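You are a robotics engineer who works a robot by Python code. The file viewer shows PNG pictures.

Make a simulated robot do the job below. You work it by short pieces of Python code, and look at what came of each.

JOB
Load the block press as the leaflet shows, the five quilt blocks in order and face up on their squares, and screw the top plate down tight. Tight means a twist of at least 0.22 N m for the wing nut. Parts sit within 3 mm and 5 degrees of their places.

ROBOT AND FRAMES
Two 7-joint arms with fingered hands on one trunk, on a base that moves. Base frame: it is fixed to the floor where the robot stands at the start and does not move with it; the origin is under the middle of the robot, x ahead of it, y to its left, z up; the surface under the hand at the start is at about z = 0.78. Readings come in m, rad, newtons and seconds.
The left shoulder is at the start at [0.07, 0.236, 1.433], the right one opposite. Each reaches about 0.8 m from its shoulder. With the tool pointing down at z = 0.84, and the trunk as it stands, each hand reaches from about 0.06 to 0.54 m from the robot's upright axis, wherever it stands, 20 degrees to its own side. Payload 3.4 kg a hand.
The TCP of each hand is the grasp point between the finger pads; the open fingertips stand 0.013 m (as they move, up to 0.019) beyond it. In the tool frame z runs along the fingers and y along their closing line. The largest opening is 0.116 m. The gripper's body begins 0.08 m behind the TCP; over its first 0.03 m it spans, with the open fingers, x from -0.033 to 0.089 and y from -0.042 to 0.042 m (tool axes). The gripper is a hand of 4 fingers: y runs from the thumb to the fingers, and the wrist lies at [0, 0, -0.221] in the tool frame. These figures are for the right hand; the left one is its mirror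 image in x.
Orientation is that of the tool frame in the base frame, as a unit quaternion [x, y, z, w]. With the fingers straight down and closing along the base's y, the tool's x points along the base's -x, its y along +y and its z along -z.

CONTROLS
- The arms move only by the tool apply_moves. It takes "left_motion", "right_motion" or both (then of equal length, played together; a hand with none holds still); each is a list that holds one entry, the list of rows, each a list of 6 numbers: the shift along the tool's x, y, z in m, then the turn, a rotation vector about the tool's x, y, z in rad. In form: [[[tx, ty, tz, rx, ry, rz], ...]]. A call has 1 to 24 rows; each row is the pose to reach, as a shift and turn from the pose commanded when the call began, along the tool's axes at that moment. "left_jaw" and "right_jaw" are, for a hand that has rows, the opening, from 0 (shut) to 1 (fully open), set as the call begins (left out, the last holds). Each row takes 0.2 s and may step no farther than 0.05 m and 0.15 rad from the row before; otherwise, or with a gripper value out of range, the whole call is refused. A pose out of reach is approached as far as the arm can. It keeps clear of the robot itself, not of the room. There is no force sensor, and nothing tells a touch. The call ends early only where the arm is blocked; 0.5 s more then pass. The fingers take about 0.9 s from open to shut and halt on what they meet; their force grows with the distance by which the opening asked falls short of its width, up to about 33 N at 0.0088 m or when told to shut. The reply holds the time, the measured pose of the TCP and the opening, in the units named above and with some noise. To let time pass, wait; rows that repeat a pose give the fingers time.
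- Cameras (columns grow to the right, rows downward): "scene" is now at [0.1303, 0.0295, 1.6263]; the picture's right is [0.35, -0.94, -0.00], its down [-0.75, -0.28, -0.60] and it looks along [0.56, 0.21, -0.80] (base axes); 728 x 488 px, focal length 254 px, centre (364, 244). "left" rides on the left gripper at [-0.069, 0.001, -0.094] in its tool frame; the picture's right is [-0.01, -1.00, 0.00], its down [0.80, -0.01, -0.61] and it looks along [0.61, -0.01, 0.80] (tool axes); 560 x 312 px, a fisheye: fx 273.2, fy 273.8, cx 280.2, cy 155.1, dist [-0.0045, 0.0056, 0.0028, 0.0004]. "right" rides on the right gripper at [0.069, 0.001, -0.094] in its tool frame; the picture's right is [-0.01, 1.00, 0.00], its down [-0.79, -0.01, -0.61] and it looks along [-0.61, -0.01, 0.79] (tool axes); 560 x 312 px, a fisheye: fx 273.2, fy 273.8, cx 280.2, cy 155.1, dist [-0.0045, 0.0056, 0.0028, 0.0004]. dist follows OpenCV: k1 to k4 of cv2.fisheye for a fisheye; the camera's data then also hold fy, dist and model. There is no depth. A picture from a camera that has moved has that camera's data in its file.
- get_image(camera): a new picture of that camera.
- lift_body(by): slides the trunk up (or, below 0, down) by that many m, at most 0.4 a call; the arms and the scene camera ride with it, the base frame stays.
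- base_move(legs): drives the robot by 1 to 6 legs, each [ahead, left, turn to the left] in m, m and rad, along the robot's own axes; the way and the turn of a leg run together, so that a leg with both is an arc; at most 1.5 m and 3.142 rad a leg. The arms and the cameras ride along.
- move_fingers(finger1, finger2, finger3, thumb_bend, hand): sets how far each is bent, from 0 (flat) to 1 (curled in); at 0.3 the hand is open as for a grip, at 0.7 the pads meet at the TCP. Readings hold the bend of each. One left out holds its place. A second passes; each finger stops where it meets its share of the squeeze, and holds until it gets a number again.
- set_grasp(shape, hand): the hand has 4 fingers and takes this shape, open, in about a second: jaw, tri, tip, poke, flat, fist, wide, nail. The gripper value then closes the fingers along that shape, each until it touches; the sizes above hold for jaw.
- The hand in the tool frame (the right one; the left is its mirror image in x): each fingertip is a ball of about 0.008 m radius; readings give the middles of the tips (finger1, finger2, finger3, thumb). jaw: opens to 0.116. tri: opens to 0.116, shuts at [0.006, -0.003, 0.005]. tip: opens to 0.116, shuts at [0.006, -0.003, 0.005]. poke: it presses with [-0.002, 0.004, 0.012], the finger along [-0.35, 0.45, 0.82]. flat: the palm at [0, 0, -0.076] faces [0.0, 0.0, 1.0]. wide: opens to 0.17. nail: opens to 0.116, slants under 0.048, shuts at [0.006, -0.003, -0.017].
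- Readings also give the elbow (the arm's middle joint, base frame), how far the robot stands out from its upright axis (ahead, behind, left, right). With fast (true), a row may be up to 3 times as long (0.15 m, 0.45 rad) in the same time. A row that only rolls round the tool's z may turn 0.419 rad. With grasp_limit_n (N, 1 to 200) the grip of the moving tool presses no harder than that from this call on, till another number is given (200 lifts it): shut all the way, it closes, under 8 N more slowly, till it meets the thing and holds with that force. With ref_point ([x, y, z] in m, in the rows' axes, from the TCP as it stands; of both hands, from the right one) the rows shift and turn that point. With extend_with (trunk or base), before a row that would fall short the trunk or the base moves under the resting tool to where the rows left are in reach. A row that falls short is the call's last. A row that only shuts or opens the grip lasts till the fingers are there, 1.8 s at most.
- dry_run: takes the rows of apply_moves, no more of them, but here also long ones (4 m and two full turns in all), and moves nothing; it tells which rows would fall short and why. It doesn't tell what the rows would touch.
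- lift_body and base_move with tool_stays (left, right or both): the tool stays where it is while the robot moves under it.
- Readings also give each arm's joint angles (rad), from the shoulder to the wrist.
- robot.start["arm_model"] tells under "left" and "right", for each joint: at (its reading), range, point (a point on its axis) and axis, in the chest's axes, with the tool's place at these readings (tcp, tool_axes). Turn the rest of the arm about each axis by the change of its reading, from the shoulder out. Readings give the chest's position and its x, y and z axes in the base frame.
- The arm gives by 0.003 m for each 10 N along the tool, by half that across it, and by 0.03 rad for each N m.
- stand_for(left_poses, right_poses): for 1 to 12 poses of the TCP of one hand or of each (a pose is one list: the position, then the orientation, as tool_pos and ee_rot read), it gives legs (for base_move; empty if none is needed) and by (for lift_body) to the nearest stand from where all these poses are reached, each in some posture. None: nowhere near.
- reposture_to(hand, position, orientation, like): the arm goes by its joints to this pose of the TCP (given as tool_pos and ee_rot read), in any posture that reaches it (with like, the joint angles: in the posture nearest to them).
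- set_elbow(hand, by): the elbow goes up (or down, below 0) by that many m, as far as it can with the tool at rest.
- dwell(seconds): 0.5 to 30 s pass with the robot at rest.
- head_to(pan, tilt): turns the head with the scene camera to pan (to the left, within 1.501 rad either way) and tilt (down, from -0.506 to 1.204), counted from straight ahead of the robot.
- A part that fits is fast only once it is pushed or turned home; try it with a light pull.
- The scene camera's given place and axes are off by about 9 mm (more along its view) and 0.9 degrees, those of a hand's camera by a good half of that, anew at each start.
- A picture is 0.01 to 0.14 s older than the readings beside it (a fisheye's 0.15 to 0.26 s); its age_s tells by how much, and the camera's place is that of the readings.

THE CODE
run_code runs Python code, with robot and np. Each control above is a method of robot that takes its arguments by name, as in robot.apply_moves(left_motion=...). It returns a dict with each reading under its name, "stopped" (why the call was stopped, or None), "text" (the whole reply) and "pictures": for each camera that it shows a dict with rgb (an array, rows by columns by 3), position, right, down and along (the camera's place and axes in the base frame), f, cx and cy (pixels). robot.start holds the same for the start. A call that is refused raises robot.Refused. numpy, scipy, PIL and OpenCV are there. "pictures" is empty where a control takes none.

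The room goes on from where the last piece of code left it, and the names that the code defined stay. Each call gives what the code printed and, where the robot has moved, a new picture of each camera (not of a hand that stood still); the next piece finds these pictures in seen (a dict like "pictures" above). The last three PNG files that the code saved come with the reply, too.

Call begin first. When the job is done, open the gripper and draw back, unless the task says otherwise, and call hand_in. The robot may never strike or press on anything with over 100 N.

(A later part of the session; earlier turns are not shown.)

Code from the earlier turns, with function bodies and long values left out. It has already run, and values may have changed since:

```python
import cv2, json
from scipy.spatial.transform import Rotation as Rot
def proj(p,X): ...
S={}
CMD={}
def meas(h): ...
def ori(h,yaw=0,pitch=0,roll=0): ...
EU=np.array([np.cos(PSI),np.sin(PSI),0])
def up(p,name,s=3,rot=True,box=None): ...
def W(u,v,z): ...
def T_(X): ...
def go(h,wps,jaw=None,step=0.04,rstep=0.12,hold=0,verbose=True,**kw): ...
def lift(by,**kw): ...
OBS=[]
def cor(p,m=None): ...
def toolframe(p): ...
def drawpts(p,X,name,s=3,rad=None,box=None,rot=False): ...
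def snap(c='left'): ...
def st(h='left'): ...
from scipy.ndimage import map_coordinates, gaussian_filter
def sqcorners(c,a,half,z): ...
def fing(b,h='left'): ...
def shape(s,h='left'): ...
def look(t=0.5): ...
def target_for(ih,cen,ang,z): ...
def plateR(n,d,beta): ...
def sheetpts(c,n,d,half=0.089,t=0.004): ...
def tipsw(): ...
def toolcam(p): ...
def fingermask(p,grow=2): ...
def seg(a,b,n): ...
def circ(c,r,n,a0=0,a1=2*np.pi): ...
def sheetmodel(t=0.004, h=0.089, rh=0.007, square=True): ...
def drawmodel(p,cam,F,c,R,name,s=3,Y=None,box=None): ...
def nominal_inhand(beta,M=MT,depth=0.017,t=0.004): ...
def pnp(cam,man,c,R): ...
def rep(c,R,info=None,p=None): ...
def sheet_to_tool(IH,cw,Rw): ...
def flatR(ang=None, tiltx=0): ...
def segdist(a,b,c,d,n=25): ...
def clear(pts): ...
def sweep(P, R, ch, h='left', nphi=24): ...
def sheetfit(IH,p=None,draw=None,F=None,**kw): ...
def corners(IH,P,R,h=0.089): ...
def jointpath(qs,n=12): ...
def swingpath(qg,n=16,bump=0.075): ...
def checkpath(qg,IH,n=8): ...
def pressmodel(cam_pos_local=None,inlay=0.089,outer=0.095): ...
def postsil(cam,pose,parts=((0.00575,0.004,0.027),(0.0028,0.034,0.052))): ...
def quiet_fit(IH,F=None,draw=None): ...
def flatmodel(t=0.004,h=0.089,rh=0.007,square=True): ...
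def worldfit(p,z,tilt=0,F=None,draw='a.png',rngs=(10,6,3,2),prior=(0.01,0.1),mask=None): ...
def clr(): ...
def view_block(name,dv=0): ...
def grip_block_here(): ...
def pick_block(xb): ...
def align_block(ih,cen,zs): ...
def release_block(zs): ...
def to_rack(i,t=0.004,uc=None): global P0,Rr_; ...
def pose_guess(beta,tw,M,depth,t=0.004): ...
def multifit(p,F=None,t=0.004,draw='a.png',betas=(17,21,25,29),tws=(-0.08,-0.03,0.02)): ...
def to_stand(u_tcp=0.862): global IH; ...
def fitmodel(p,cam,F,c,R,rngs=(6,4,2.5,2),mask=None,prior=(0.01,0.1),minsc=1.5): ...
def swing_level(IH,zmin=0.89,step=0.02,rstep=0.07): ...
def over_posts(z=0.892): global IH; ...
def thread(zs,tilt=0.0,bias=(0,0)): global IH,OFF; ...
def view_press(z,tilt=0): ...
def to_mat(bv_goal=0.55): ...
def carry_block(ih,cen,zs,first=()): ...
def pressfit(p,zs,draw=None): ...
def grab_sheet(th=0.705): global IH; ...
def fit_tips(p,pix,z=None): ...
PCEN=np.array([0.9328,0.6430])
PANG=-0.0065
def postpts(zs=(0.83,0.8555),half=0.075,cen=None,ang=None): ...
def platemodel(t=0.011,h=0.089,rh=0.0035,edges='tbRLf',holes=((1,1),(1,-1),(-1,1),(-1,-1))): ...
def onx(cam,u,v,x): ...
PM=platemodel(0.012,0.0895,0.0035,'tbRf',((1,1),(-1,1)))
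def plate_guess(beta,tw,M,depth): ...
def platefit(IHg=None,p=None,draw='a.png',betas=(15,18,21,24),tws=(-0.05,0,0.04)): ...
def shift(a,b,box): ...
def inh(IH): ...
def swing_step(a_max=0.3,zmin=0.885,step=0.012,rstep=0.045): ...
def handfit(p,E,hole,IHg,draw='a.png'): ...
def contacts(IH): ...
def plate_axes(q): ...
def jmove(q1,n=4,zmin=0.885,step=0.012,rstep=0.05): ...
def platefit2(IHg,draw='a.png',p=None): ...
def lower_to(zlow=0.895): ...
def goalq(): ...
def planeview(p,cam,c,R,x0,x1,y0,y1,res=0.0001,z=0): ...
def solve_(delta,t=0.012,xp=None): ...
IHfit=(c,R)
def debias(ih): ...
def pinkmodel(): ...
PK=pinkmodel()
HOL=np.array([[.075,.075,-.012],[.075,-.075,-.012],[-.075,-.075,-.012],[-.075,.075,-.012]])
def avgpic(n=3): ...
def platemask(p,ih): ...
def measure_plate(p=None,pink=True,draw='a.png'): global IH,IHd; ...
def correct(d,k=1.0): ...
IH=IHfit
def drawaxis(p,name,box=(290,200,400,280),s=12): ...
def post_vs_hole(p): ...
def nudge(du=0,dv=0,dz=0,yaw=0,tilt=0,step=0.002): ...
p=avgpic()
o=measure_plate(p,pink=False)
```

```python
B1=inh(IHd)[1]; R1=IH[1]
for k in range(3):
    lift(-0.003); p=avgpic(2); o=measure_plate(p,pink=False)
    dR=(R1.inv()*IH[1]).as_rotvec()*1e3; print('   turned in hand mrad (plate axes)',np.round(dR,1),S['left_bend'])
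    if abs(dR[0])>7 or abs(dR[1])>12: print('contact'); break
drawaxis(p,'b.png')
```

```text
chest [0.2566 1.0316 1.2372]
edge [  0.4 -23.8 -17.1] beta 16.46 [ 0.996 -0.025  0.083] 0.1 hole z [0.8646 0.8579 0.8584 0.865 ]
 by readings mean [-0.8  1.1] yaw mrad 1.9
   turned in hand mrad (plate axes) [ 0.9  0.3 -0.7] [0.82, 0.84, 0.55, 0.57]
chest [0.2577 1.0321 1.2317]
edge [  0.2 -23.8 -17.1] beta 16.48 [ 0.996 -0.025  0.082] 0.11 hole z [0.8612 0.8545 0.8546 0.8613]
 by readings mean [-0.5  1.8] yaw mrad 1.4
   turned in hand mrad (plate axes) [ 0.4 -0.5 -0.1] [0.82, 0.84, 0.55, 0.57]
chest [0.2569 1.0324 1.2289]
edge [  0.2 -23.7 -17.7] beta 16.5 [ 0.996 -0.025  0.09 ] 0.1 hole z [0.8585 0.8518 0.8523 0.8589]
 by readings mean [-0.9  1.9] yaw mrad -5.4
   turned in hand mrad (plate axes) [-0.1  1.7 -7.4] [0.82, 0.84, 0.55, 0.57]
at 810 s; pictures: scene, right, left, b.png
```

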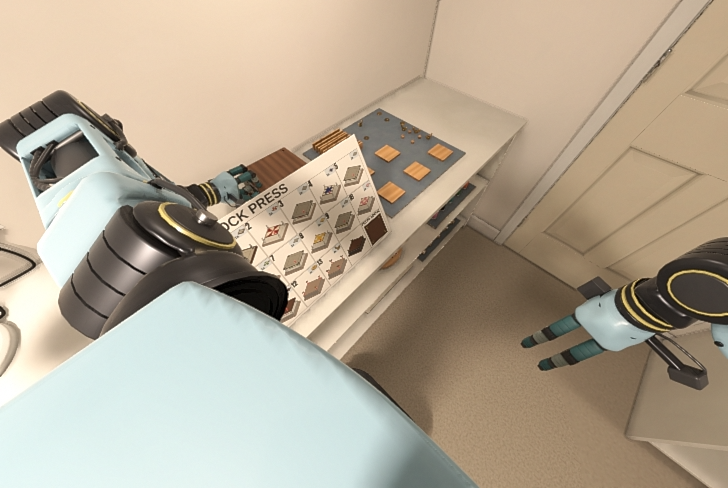

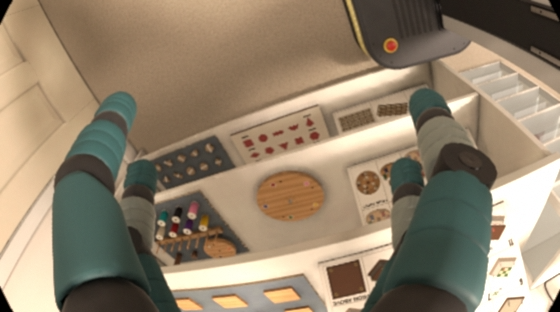

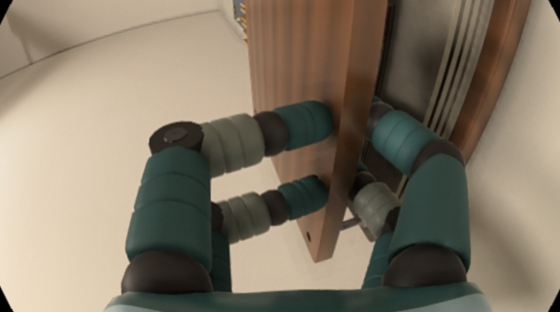

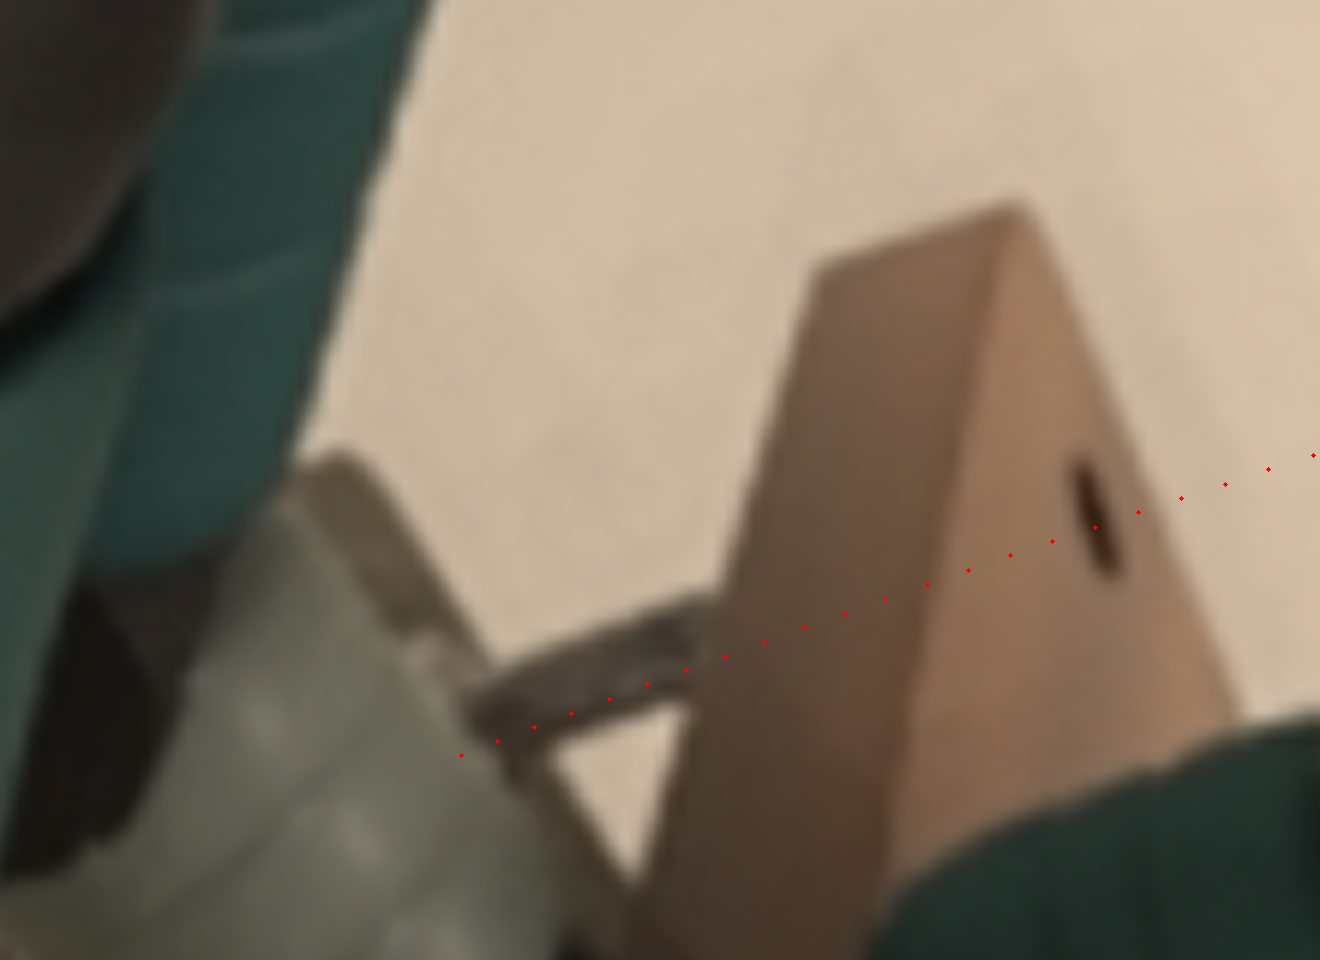

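```python
for k in range(3):
    lift(-0.0025); p=avgpic(2); o=measure_plate(p,pink=False)
    dR=(R1.inv()*IH[1]).as_rotvec()*1e3; print('   turned in hand mrad (plate axes)',np.round(dR,1),S['left_bend'],T_(S['left_tool_pos']))
    if abs(dR[0])>9 or abs(dR[1])>12: print('contact'); break
drawaxis(p,'b.png'); up(p,'a.png',3,True)
```

```text
chest [0.2577 1.0321 1.2237]
edge [ -0.2 -23.6 -17.8] beta 16.36 [ 0.996 -0.025  0.088] 0.11 hole z [0.8559 0.849  0.8493 0.8562]
 by readings mean [-0.3  1.9] yaw mrad -3.5
   turned in hand mrad (plate axes) [ 2.4  1.9 -5.3] [0.82, 0.84, 0.55, 0.57] [0.9341 0.7093 0.879 ]
chest [0.2575 1.0322 1.2237]
edge [ -0.2 -23.6 -18. ] beta 16.61 [ 0.996 -0.024  0.09 ] 0.1 hole z [0.8539 0.8478 0.8481 0.8542]
 by readings mean [-0.8  1.9] yaw mrad -5.1
   turned in hand mrad (plate axes) [-1.9  1.  -7.9] [0.82, 0.84, 0.55, 0.57] [0.935  0.7091 0.8767]
chest [0.2573 1.0347 1.2206]
edge [ -0.  -23.6 -18.2] beta 16.44 [ 0.995 -0.026  0.091] 0.1 hole z [0.8512 0.8446 0.8454 0.852 ]
 by readings mean [-1.5  2.4] yaw mrad -7.3
   turned in hand mrad (plate axes) [ 0.9  3.5 -8.7] [0.82, 0.84, 0.55, 0.57] [0.9338 0.7093 0.8751]
at 814 s; pictures: scene, right, left, b.png, a.png
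```

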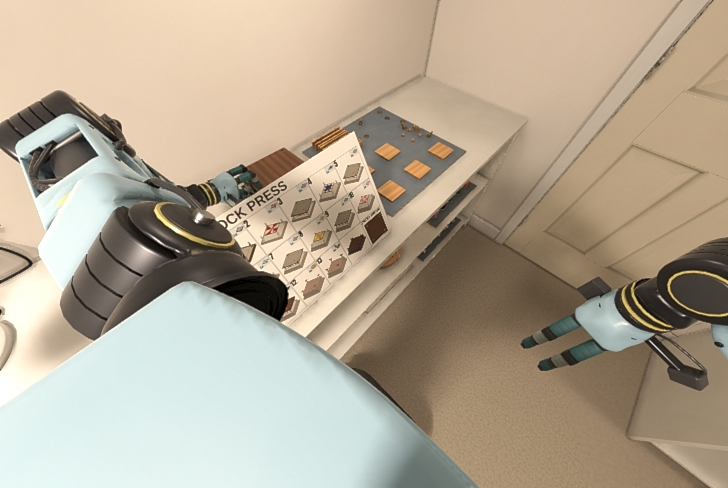

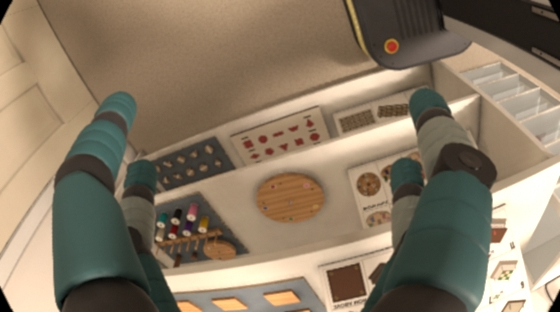

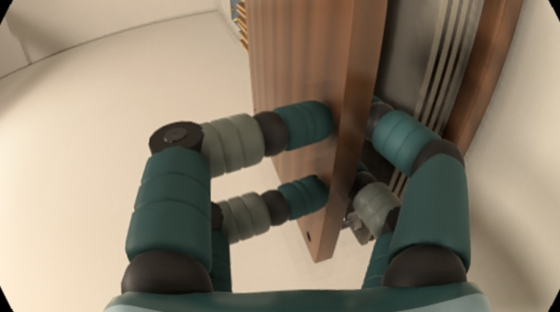

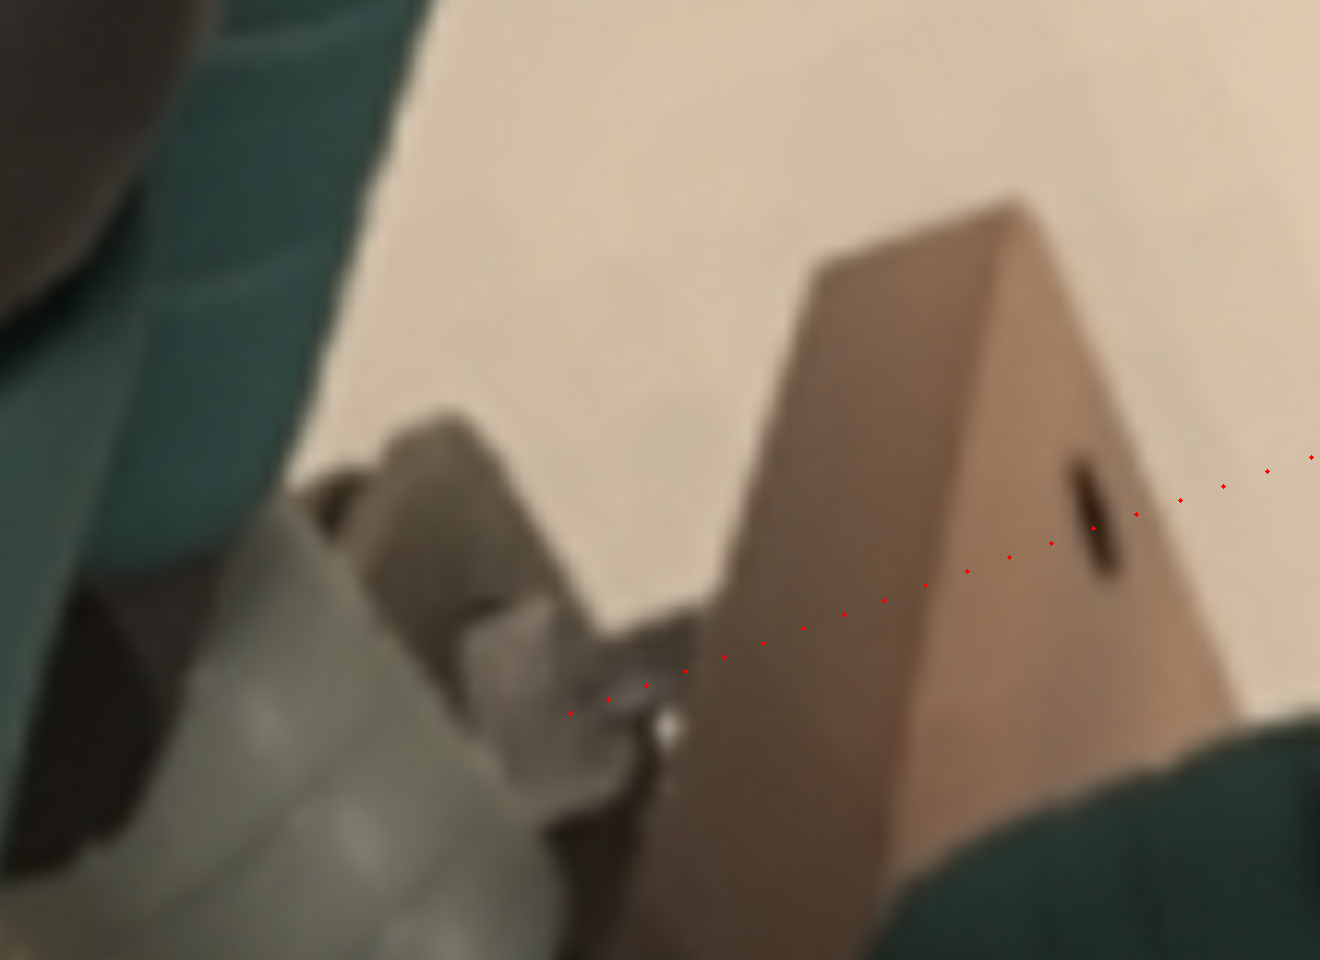

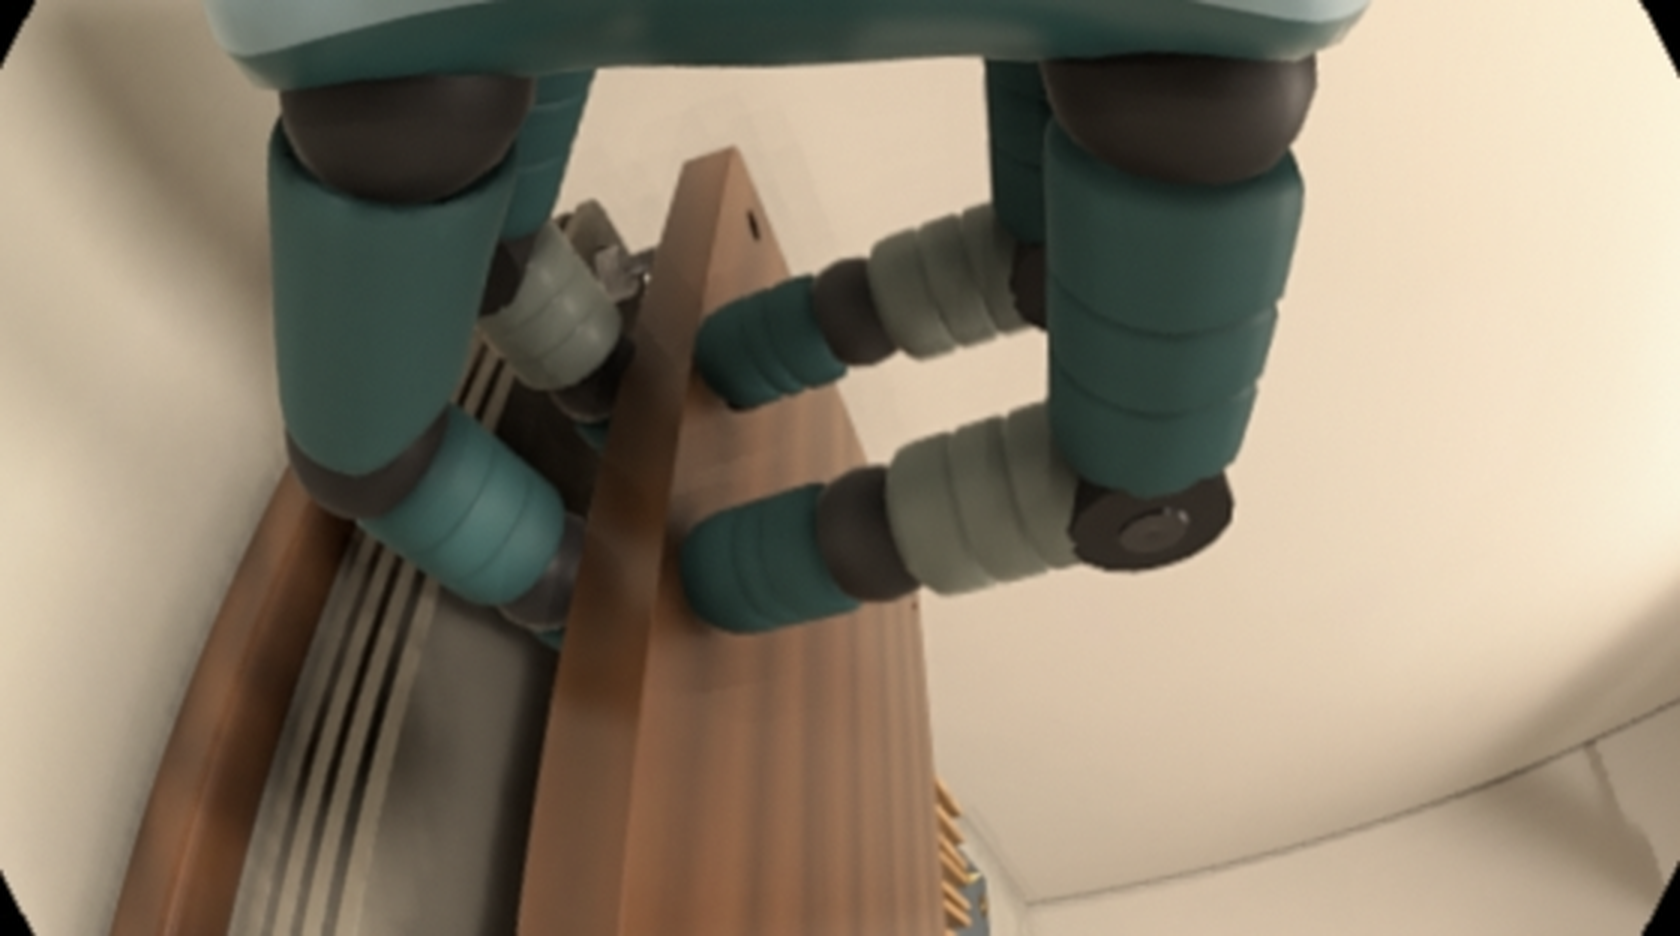

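```python
lift(-0.002); p=avgpic(2); o=measure_plate(p,pink=False); print(S['left_fingertips'],tipsw())
fing([None,None,0.55,0.55])
IH=platefit2(IH,draw='b.png'); print(T_(meas('left')[0]+meas('left')[1].apply(IH[0]+IH[1].apply(HOL))))
fing([0.80,0.80,None,None])
IH=platefit2(IH,draw='a.png'); print(T_(meas('left')[0]+meas('left')[1].apply(IH[0]+IH[1].apply(HOL))))
```

```text
chest [0.257  1.0346 1.2206]
edge [ -0.3 -23.6 -18.2] beta 16.49 [ 0.996 -0.025  0.091] 0.1 hole z [0.8492 0.8427 0.8432 0.8497]
 by readings mean [-1.3  2.2] yaw mrad -6.5
[[-0.0191, -0.0091, -0.0133], [0.0188, -0.0097, -0.0142], [0.0186, -0.0289, 0.0075], [-0.0184, -0.0273, 0.005]] [[0.9138 0.7235 0.8681]
 [0.9515 0.727  0.8697]
 [0.9535 0.7128 0.8445]
 [0.9164 0.7123 0.845 ]]
bend [0.84, 0.85, 0.52, 0.55] gap 0.0115 [[-0.0185, -0.0136, -0.0128], [0.0189, -0.0132, -0.0136], [0.0191, -0.0357, 0.0022], [-0.0176, -0.0315, 0.0047]]
edge mid [ 0.0012 -0.024  -0.017 ] beta 12.7 x [ 0.996 -0.021  0.092] 111 0.12 | world c [0.9327 0.6435 0.8523] n [-0.001  -0.1066  0.9943] x [ 0.9999 -0.0144 -0.0005]
contacts [[-19.9, -8.2, 8.5], [18.0, -5.0, 8.7], [19.3, -13.5, -16.7], [-18.9, -21.9, -13.9]] [0.82, 0.83, 0.54, 0.56]
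[[1.0094 0.7178 0.8487]
 [1.0073 0.5687 0.8327]
 [0.8573 0.5708 0.8327]
 [0.8594 0.7199 0.8488]]
bend [0.81, 0.81, 0.54, 0.57] gap 0.0122 [[-0.0191, -0.0066, -0.0122], [0.0191, -0.0082, -0.0108], [0.0191, -0.0319, 0.0026], [-0.018, -0.0284, 0.0052]]
edge mid [ 0.0022 -0.0235 -0.0184] beta 12.5 x [ 0.995 -0.021  0.093] 113 0.11 | world c [0.934  0.6428 0.8524] n [-0.     -0.1094  0.994 ] x [ 0.9999 -0.0164 -0.0018]
contacts [[-21.2, -10.7, 6.8], [17.4, -8.0, 7.6], [19.0, -16.1, -19.1], [-10.4, -23.1, -17.8]] [0.82, 0.82, 0.53, 0.59]
[[1.01   0.716  0.8488]
 [1.0075 0.5669 0.8323]
 [0.8575 0.5694 0.8326]
 [0.86   0.7185 0.8491]]
at 820 s; pictures: scene, left, b.png, a.png
```

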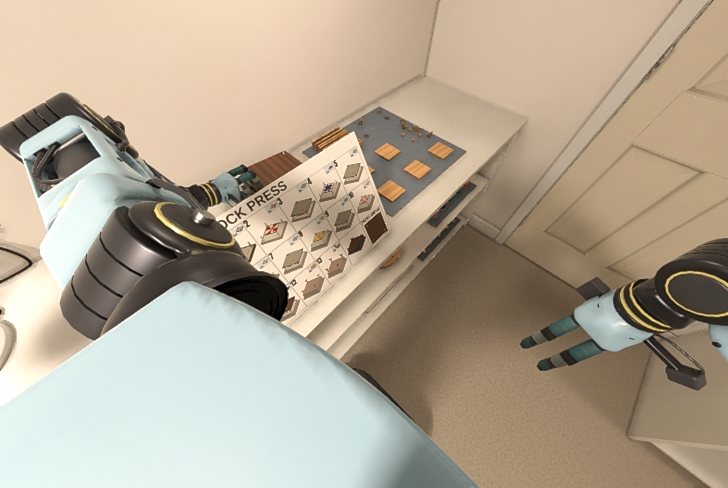

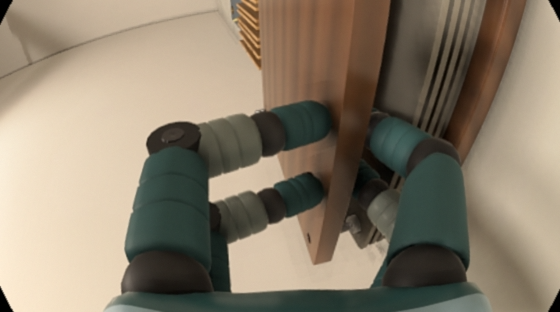

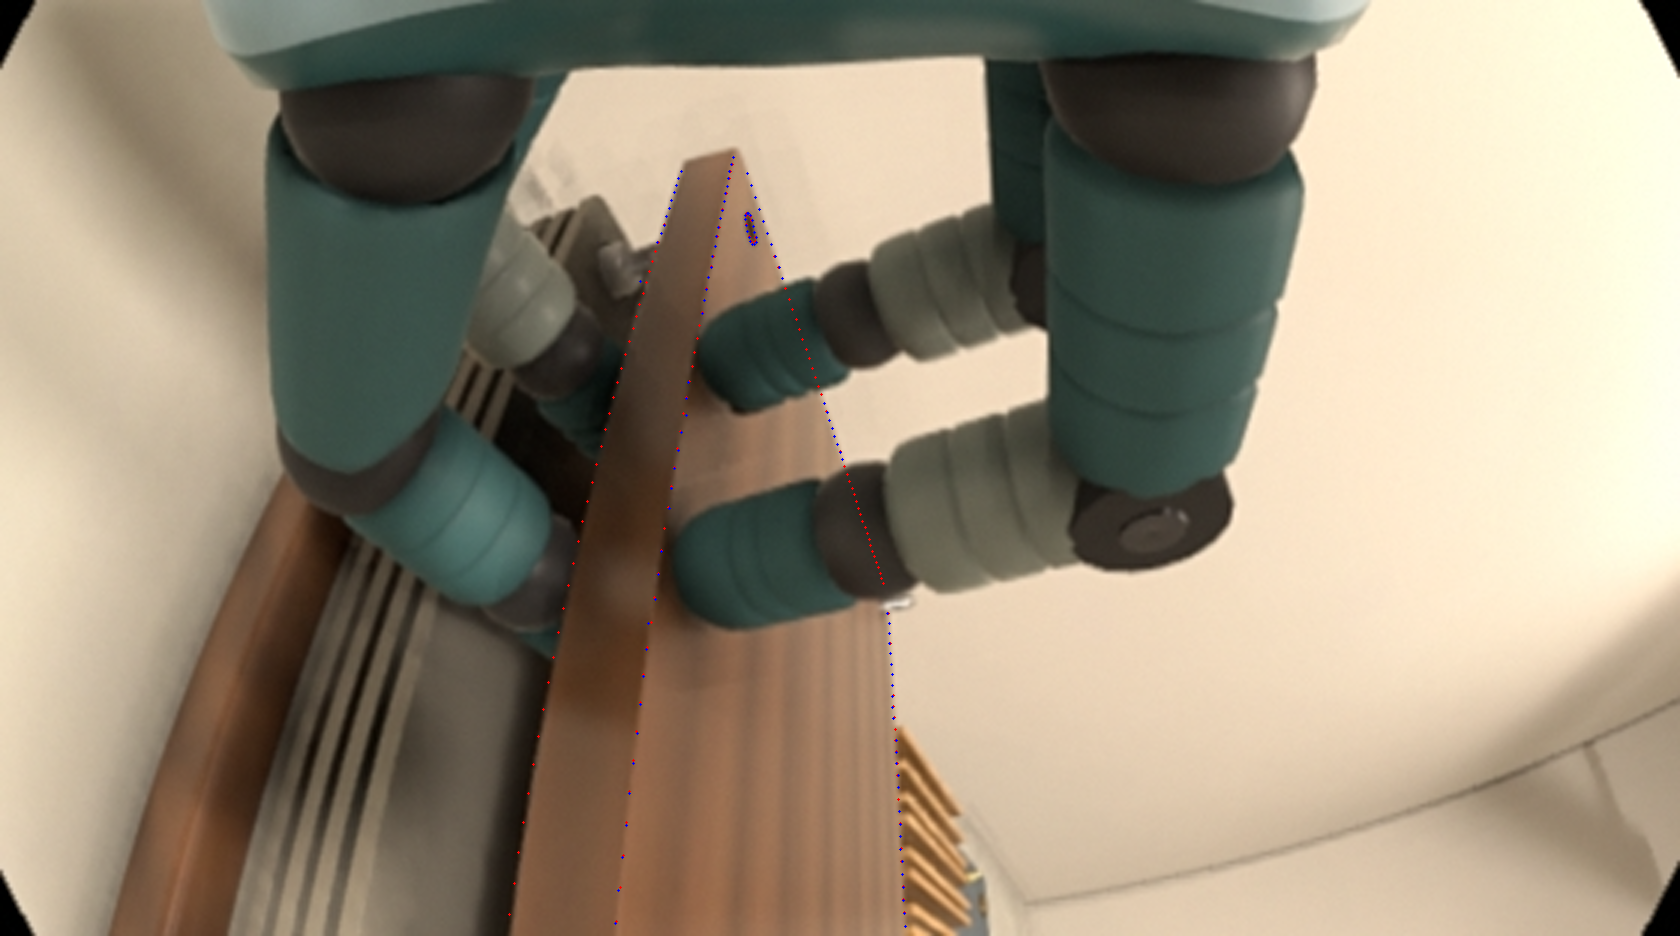

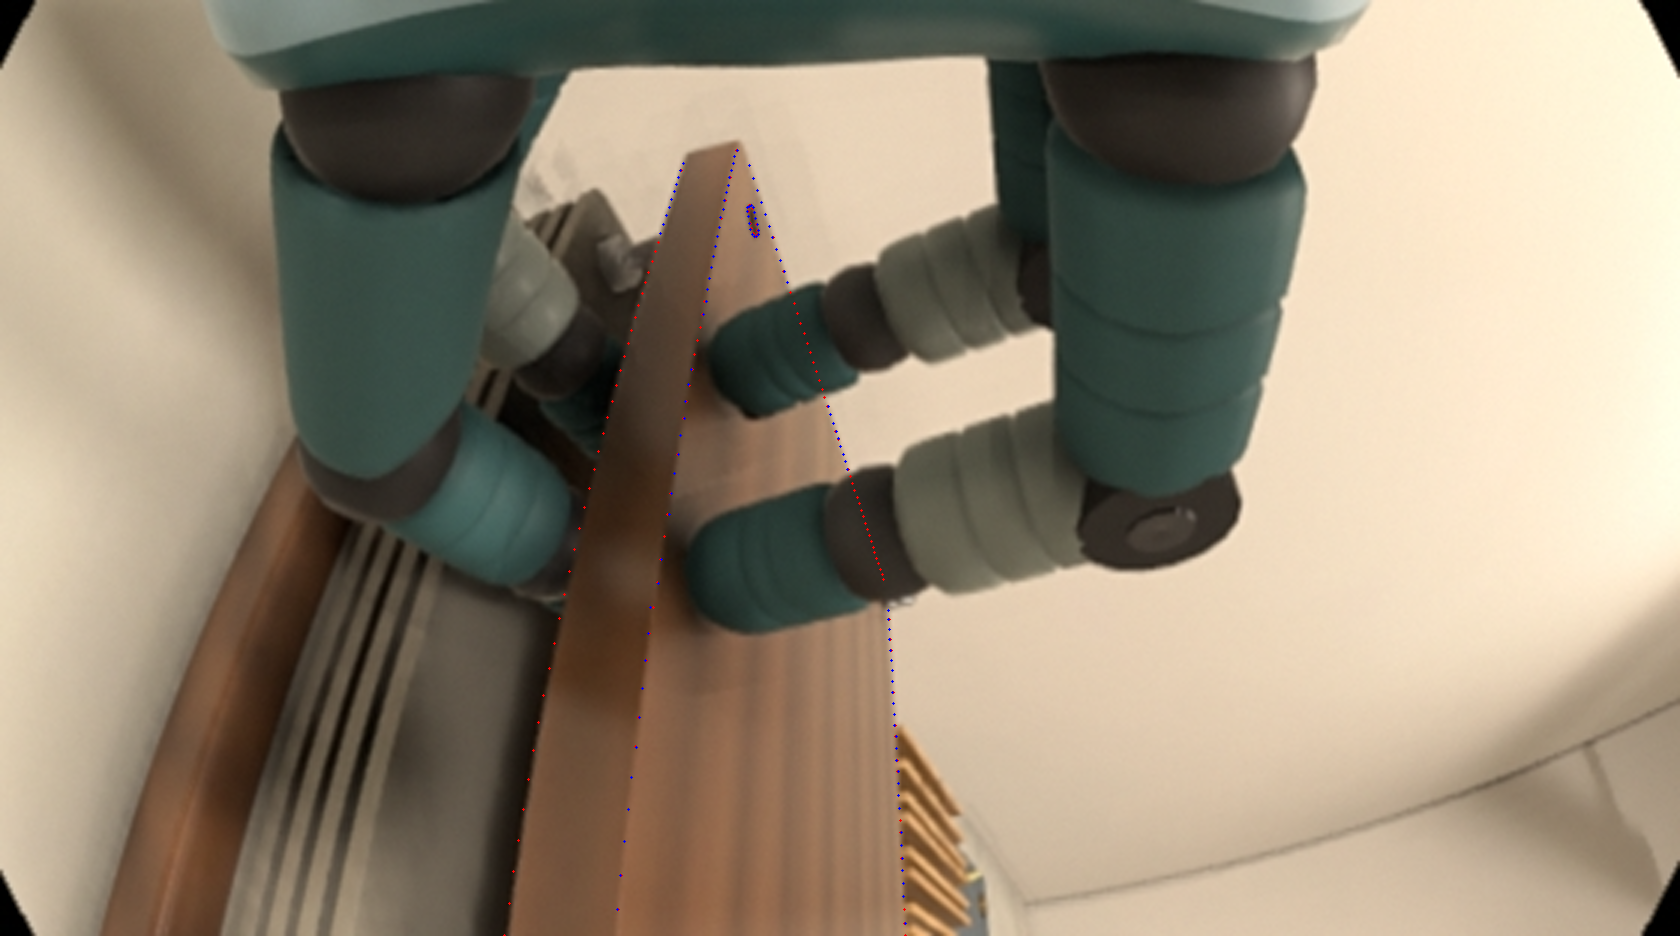

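```python
print(S['left_fingertips'])
fing([0.72,0.72,None,None])
IH=platefit2(IH,draw='a.png'); print(T_(meas('left')[0]+meas('left')[1].apply(IH[0]+IH[1].apply(HOL)))); print(tipsw(),S['left_fingertips'])
```

```text
[[-0.0193, -0.0082, -0.0128], [0.0194, -0.0088, -0.012], [0.0192, -0.0331, 0.0018], [-0.0106, -0.0297, 0.0056]]
bend [0.73, 0.72, 0.53, 0.57] gap 0.0157 [[-0.0193, 0.0049, 0.0001], [0.0185, 0.0045, 0.0007], [0.0192, -0.0331, 0.0018], [-0.0255, -0.0249, 0.003]]
edge mid [ 0.0193 -0.0208 -0.0165] beta 11.5 x [ 0.983 -0.012  0.181] 95 0.21 | world c [0.9428 0.6434 0.8546] n [ 0.0053 -0.1256  0.9921] x [ 0.9944 -0.1037 -0.0184]
contacts [[-34.8, -27.7, 13.4], [2.0, -21.9, 15.3], [3.4, -15.2, -21.7], [-40.5, -25.8, -16.1]] [0.73, 0.72, 0.53, 0.57]
[[1.0254 0.7102 0.8506]
 [1.0096 0.5622 0.832 ]
 [0.8604 0.5778 0.8345]
 [0.8762 0.7258 0.8531]]
[[0.9149 0.7054 0.8761]
 [0.9522 0.7071 0.878 ]
 [0.9541 0.7182 0.8421]
 [0.9094 0.7116 0.8471]] [[-0.0188, 0.0043, 0.0], [0.0185, 0.0045, 0.0007], [0.0192, -0.0331, 0.0018], [-0.0255, -0.0249, 0.003]]
at 822 s; pictures: scene, a.png
```

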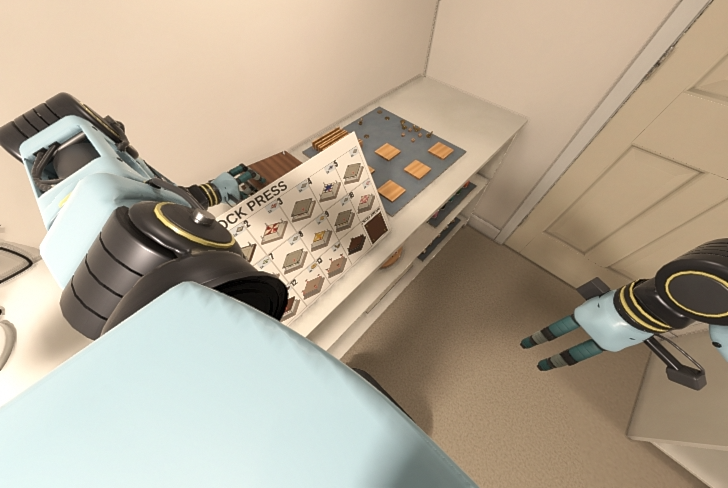

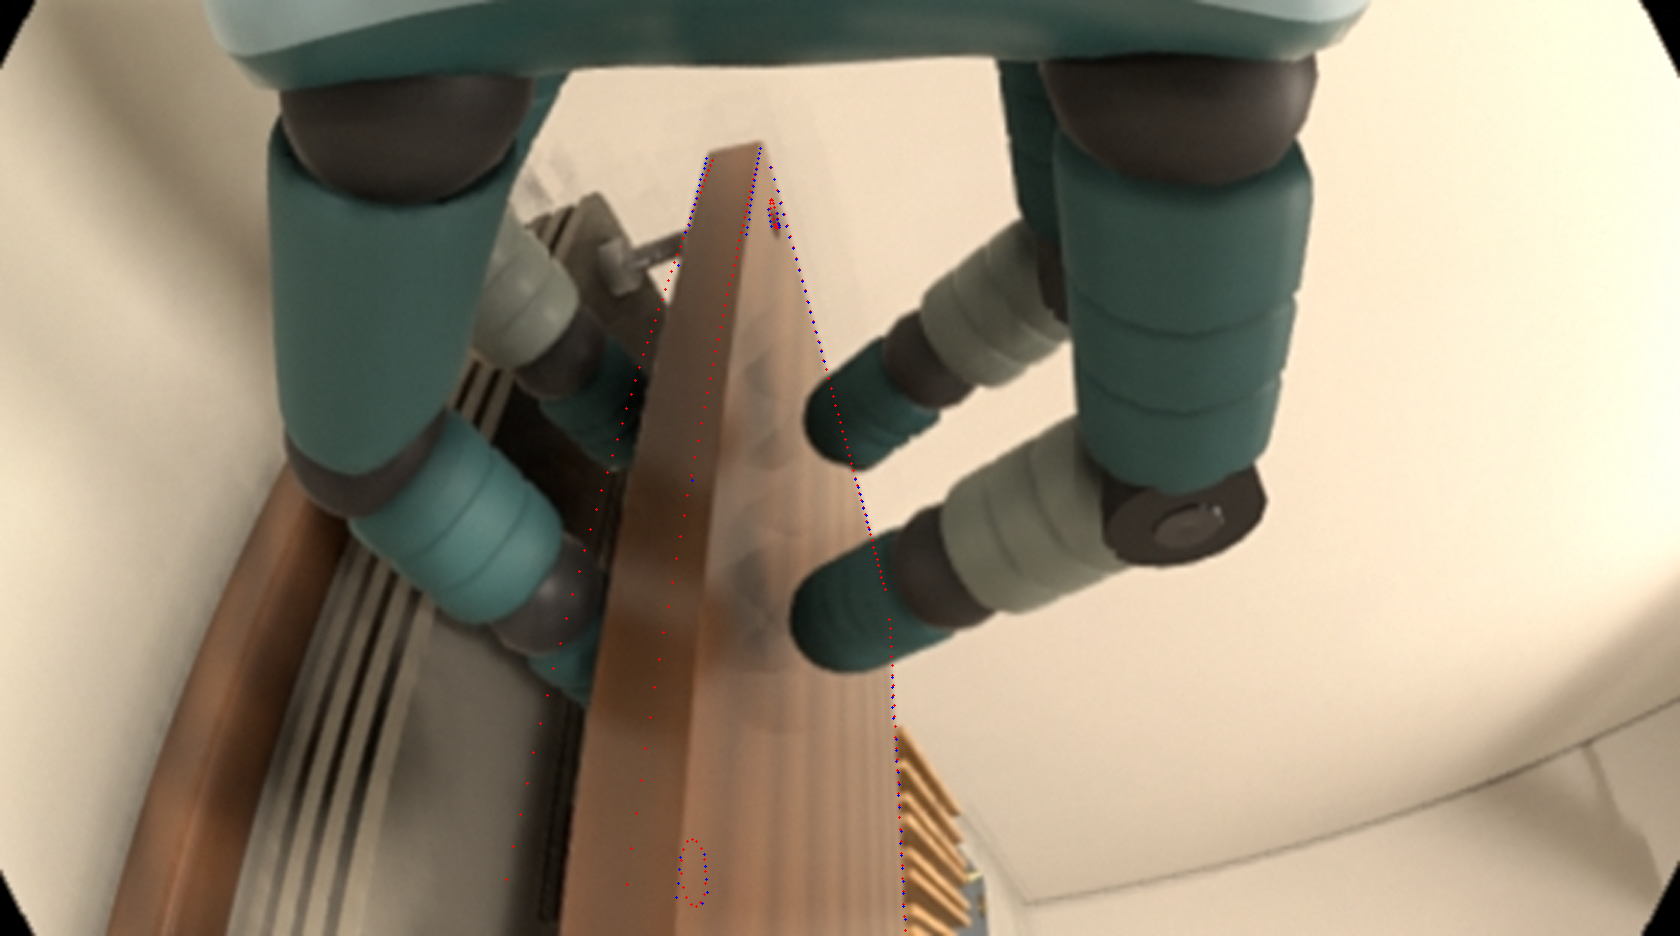

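```python
fing([None,None,None,0.525])
p=look(); up(p,'a.png',3,True); print(S['left_fingertips'],S['left_bend'],tipsw())
```

```text
bend [0.72, 0.72, 0.53, 0.53] gap 0.0232 [[-0.0191, 0.0049, 0.0009], [0.0192, 0.0048, 0.0016], [0.0192, -0.0331, 0.0018], [-0.0179, -0.0338, 0.0046]]
[[-0.0191, 0.0049, 0.0009], [0.0192, 0.0048, 0.0016], [0.0192, -0.0331, 0.0018], [-0.0189, -0.0342, 0.0044]] [0.72, 0.72, 0.53, 0.52] [[0.9144 0.7041 0.8769]
 [0.9527 0.706  0.8785]
 [0.9536 0.718  0.8425]
 [0.9159 0.7134 0.8388]]
at 824 s; pictures: scene, left, a.png
```

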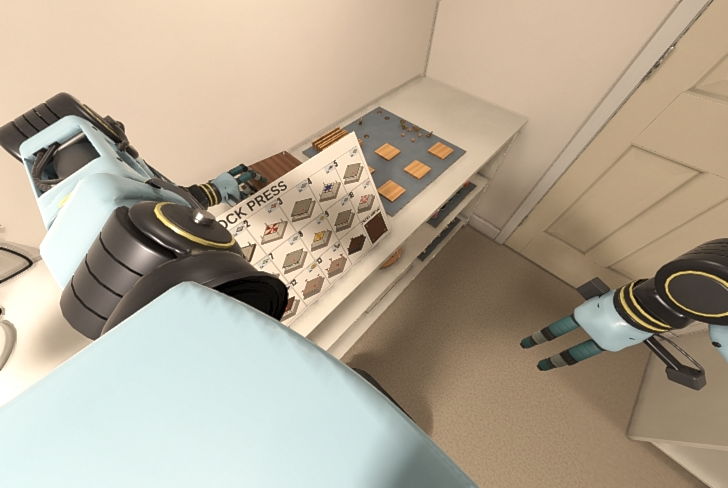

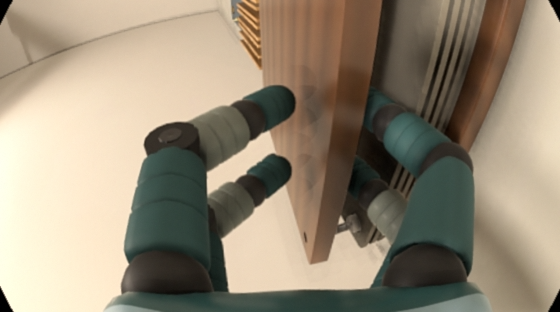

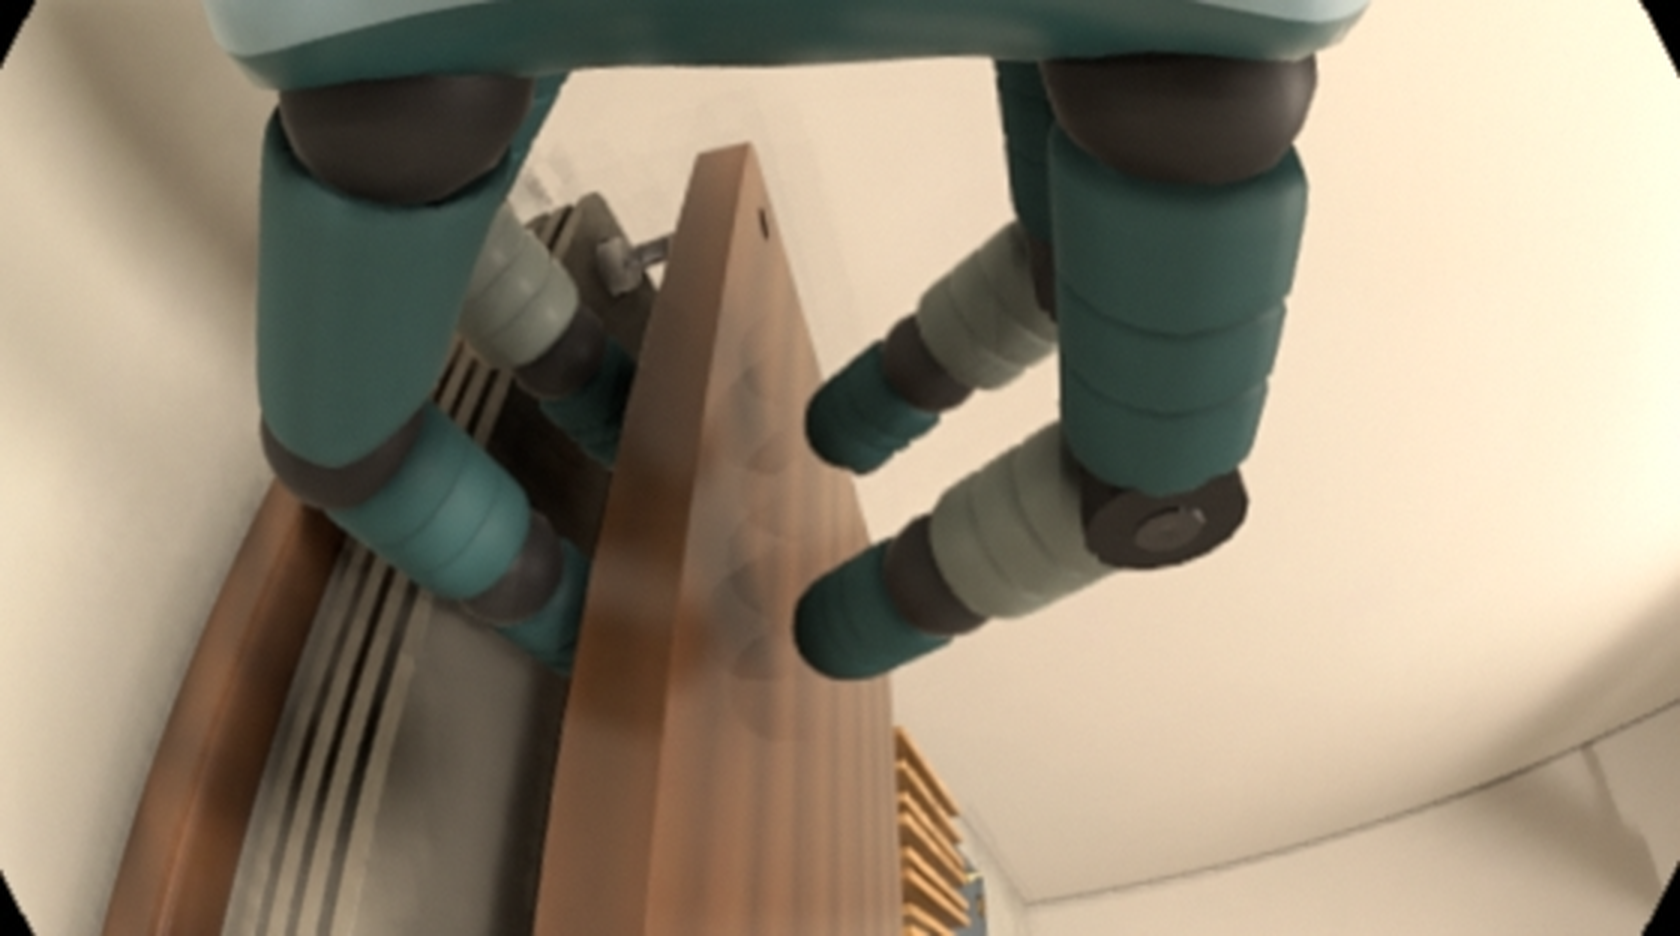

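```python
P=CMD['left'][0]
go('left',[(P+W(0,0.010,0),None,0.002)],hold=1)
p=look(); up(p,'c.png',2,True); print(tipsw())
go('left',[(P+W(0,0.03,0),None,0.002),(P+W(0,0.045,0),None,0.005)],hold=1)
p=look(); up(p,'b.png',3,True); print(tipsw())
go('left',[(P+W(0,0.055,0.09),None,0.02)],hold=1)
shape('jaw')
go('left',[(W(0.92,0.74,0.96),None)],verbose=False); lift(0.07)
go('left',[(W(0.885,0.70,0.95),ori('left',0,0,-0.55))],hold=1); st()
p=look(); up(p,'a.png',3,True)
```

```text
left at uvz [0.9329 0.7175 0.8728] err mm [-0.7 -1.7 -0.7] rot err [-0.006  0.002  0.   ] gap 0.0237 t 825.0
[[0.9139 0.7141 0.8761]
 [0.9521 0.716  0.8777]
 [0.953  0.728  0.8417]
 [0.9153 0.7234 0.838 ]]
left at uvz [0.9322 0.7538 0.8725] err mm [-1.4 -0.5 -1. ] rot err [-0.006  0.002  0.   ] gap 0.0237 t 828.5
[[0.9131 0.7501 0.8758]
 [0.9514 0.7519 0.8774]
 [0.9523 0.764  0.8414]
 [0.9146 0.7594 0.8377]]
left at uvz [0.9325 0.7618 0.9628] err mm [-1.1 -2.4 -0.7] rot err [-0.006  0.002  0.   ] gap 0.0237 t 830.7
jaw bend [0.3, 0.31, 0.3, 0.3] gap 0.1156 [[-0.0189, 0.0666, 0.0049], [0.0193, 0.0651, 0.0048], [0.0195, -0.0662, 0.0056], [-0.0191, -0.0656, 0.0048]]
chest [0.2579 1.0327 1.2896]
left at uvz [0.8849 0.7014 0.9521] err mm [-0.1  1.4  2.1] rot err [ 0.001  0.    -0.   ] gap 0.1161 t 835.8
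q [-0.188, 2.061, -1.052, 1.604, 0.696, 0.421, 1.171] elbow [0.7434 0.9249 1.3917] chest z 1.2896
at 836 s; pictures: scene, right, left, c.png, b.png, a.png
```

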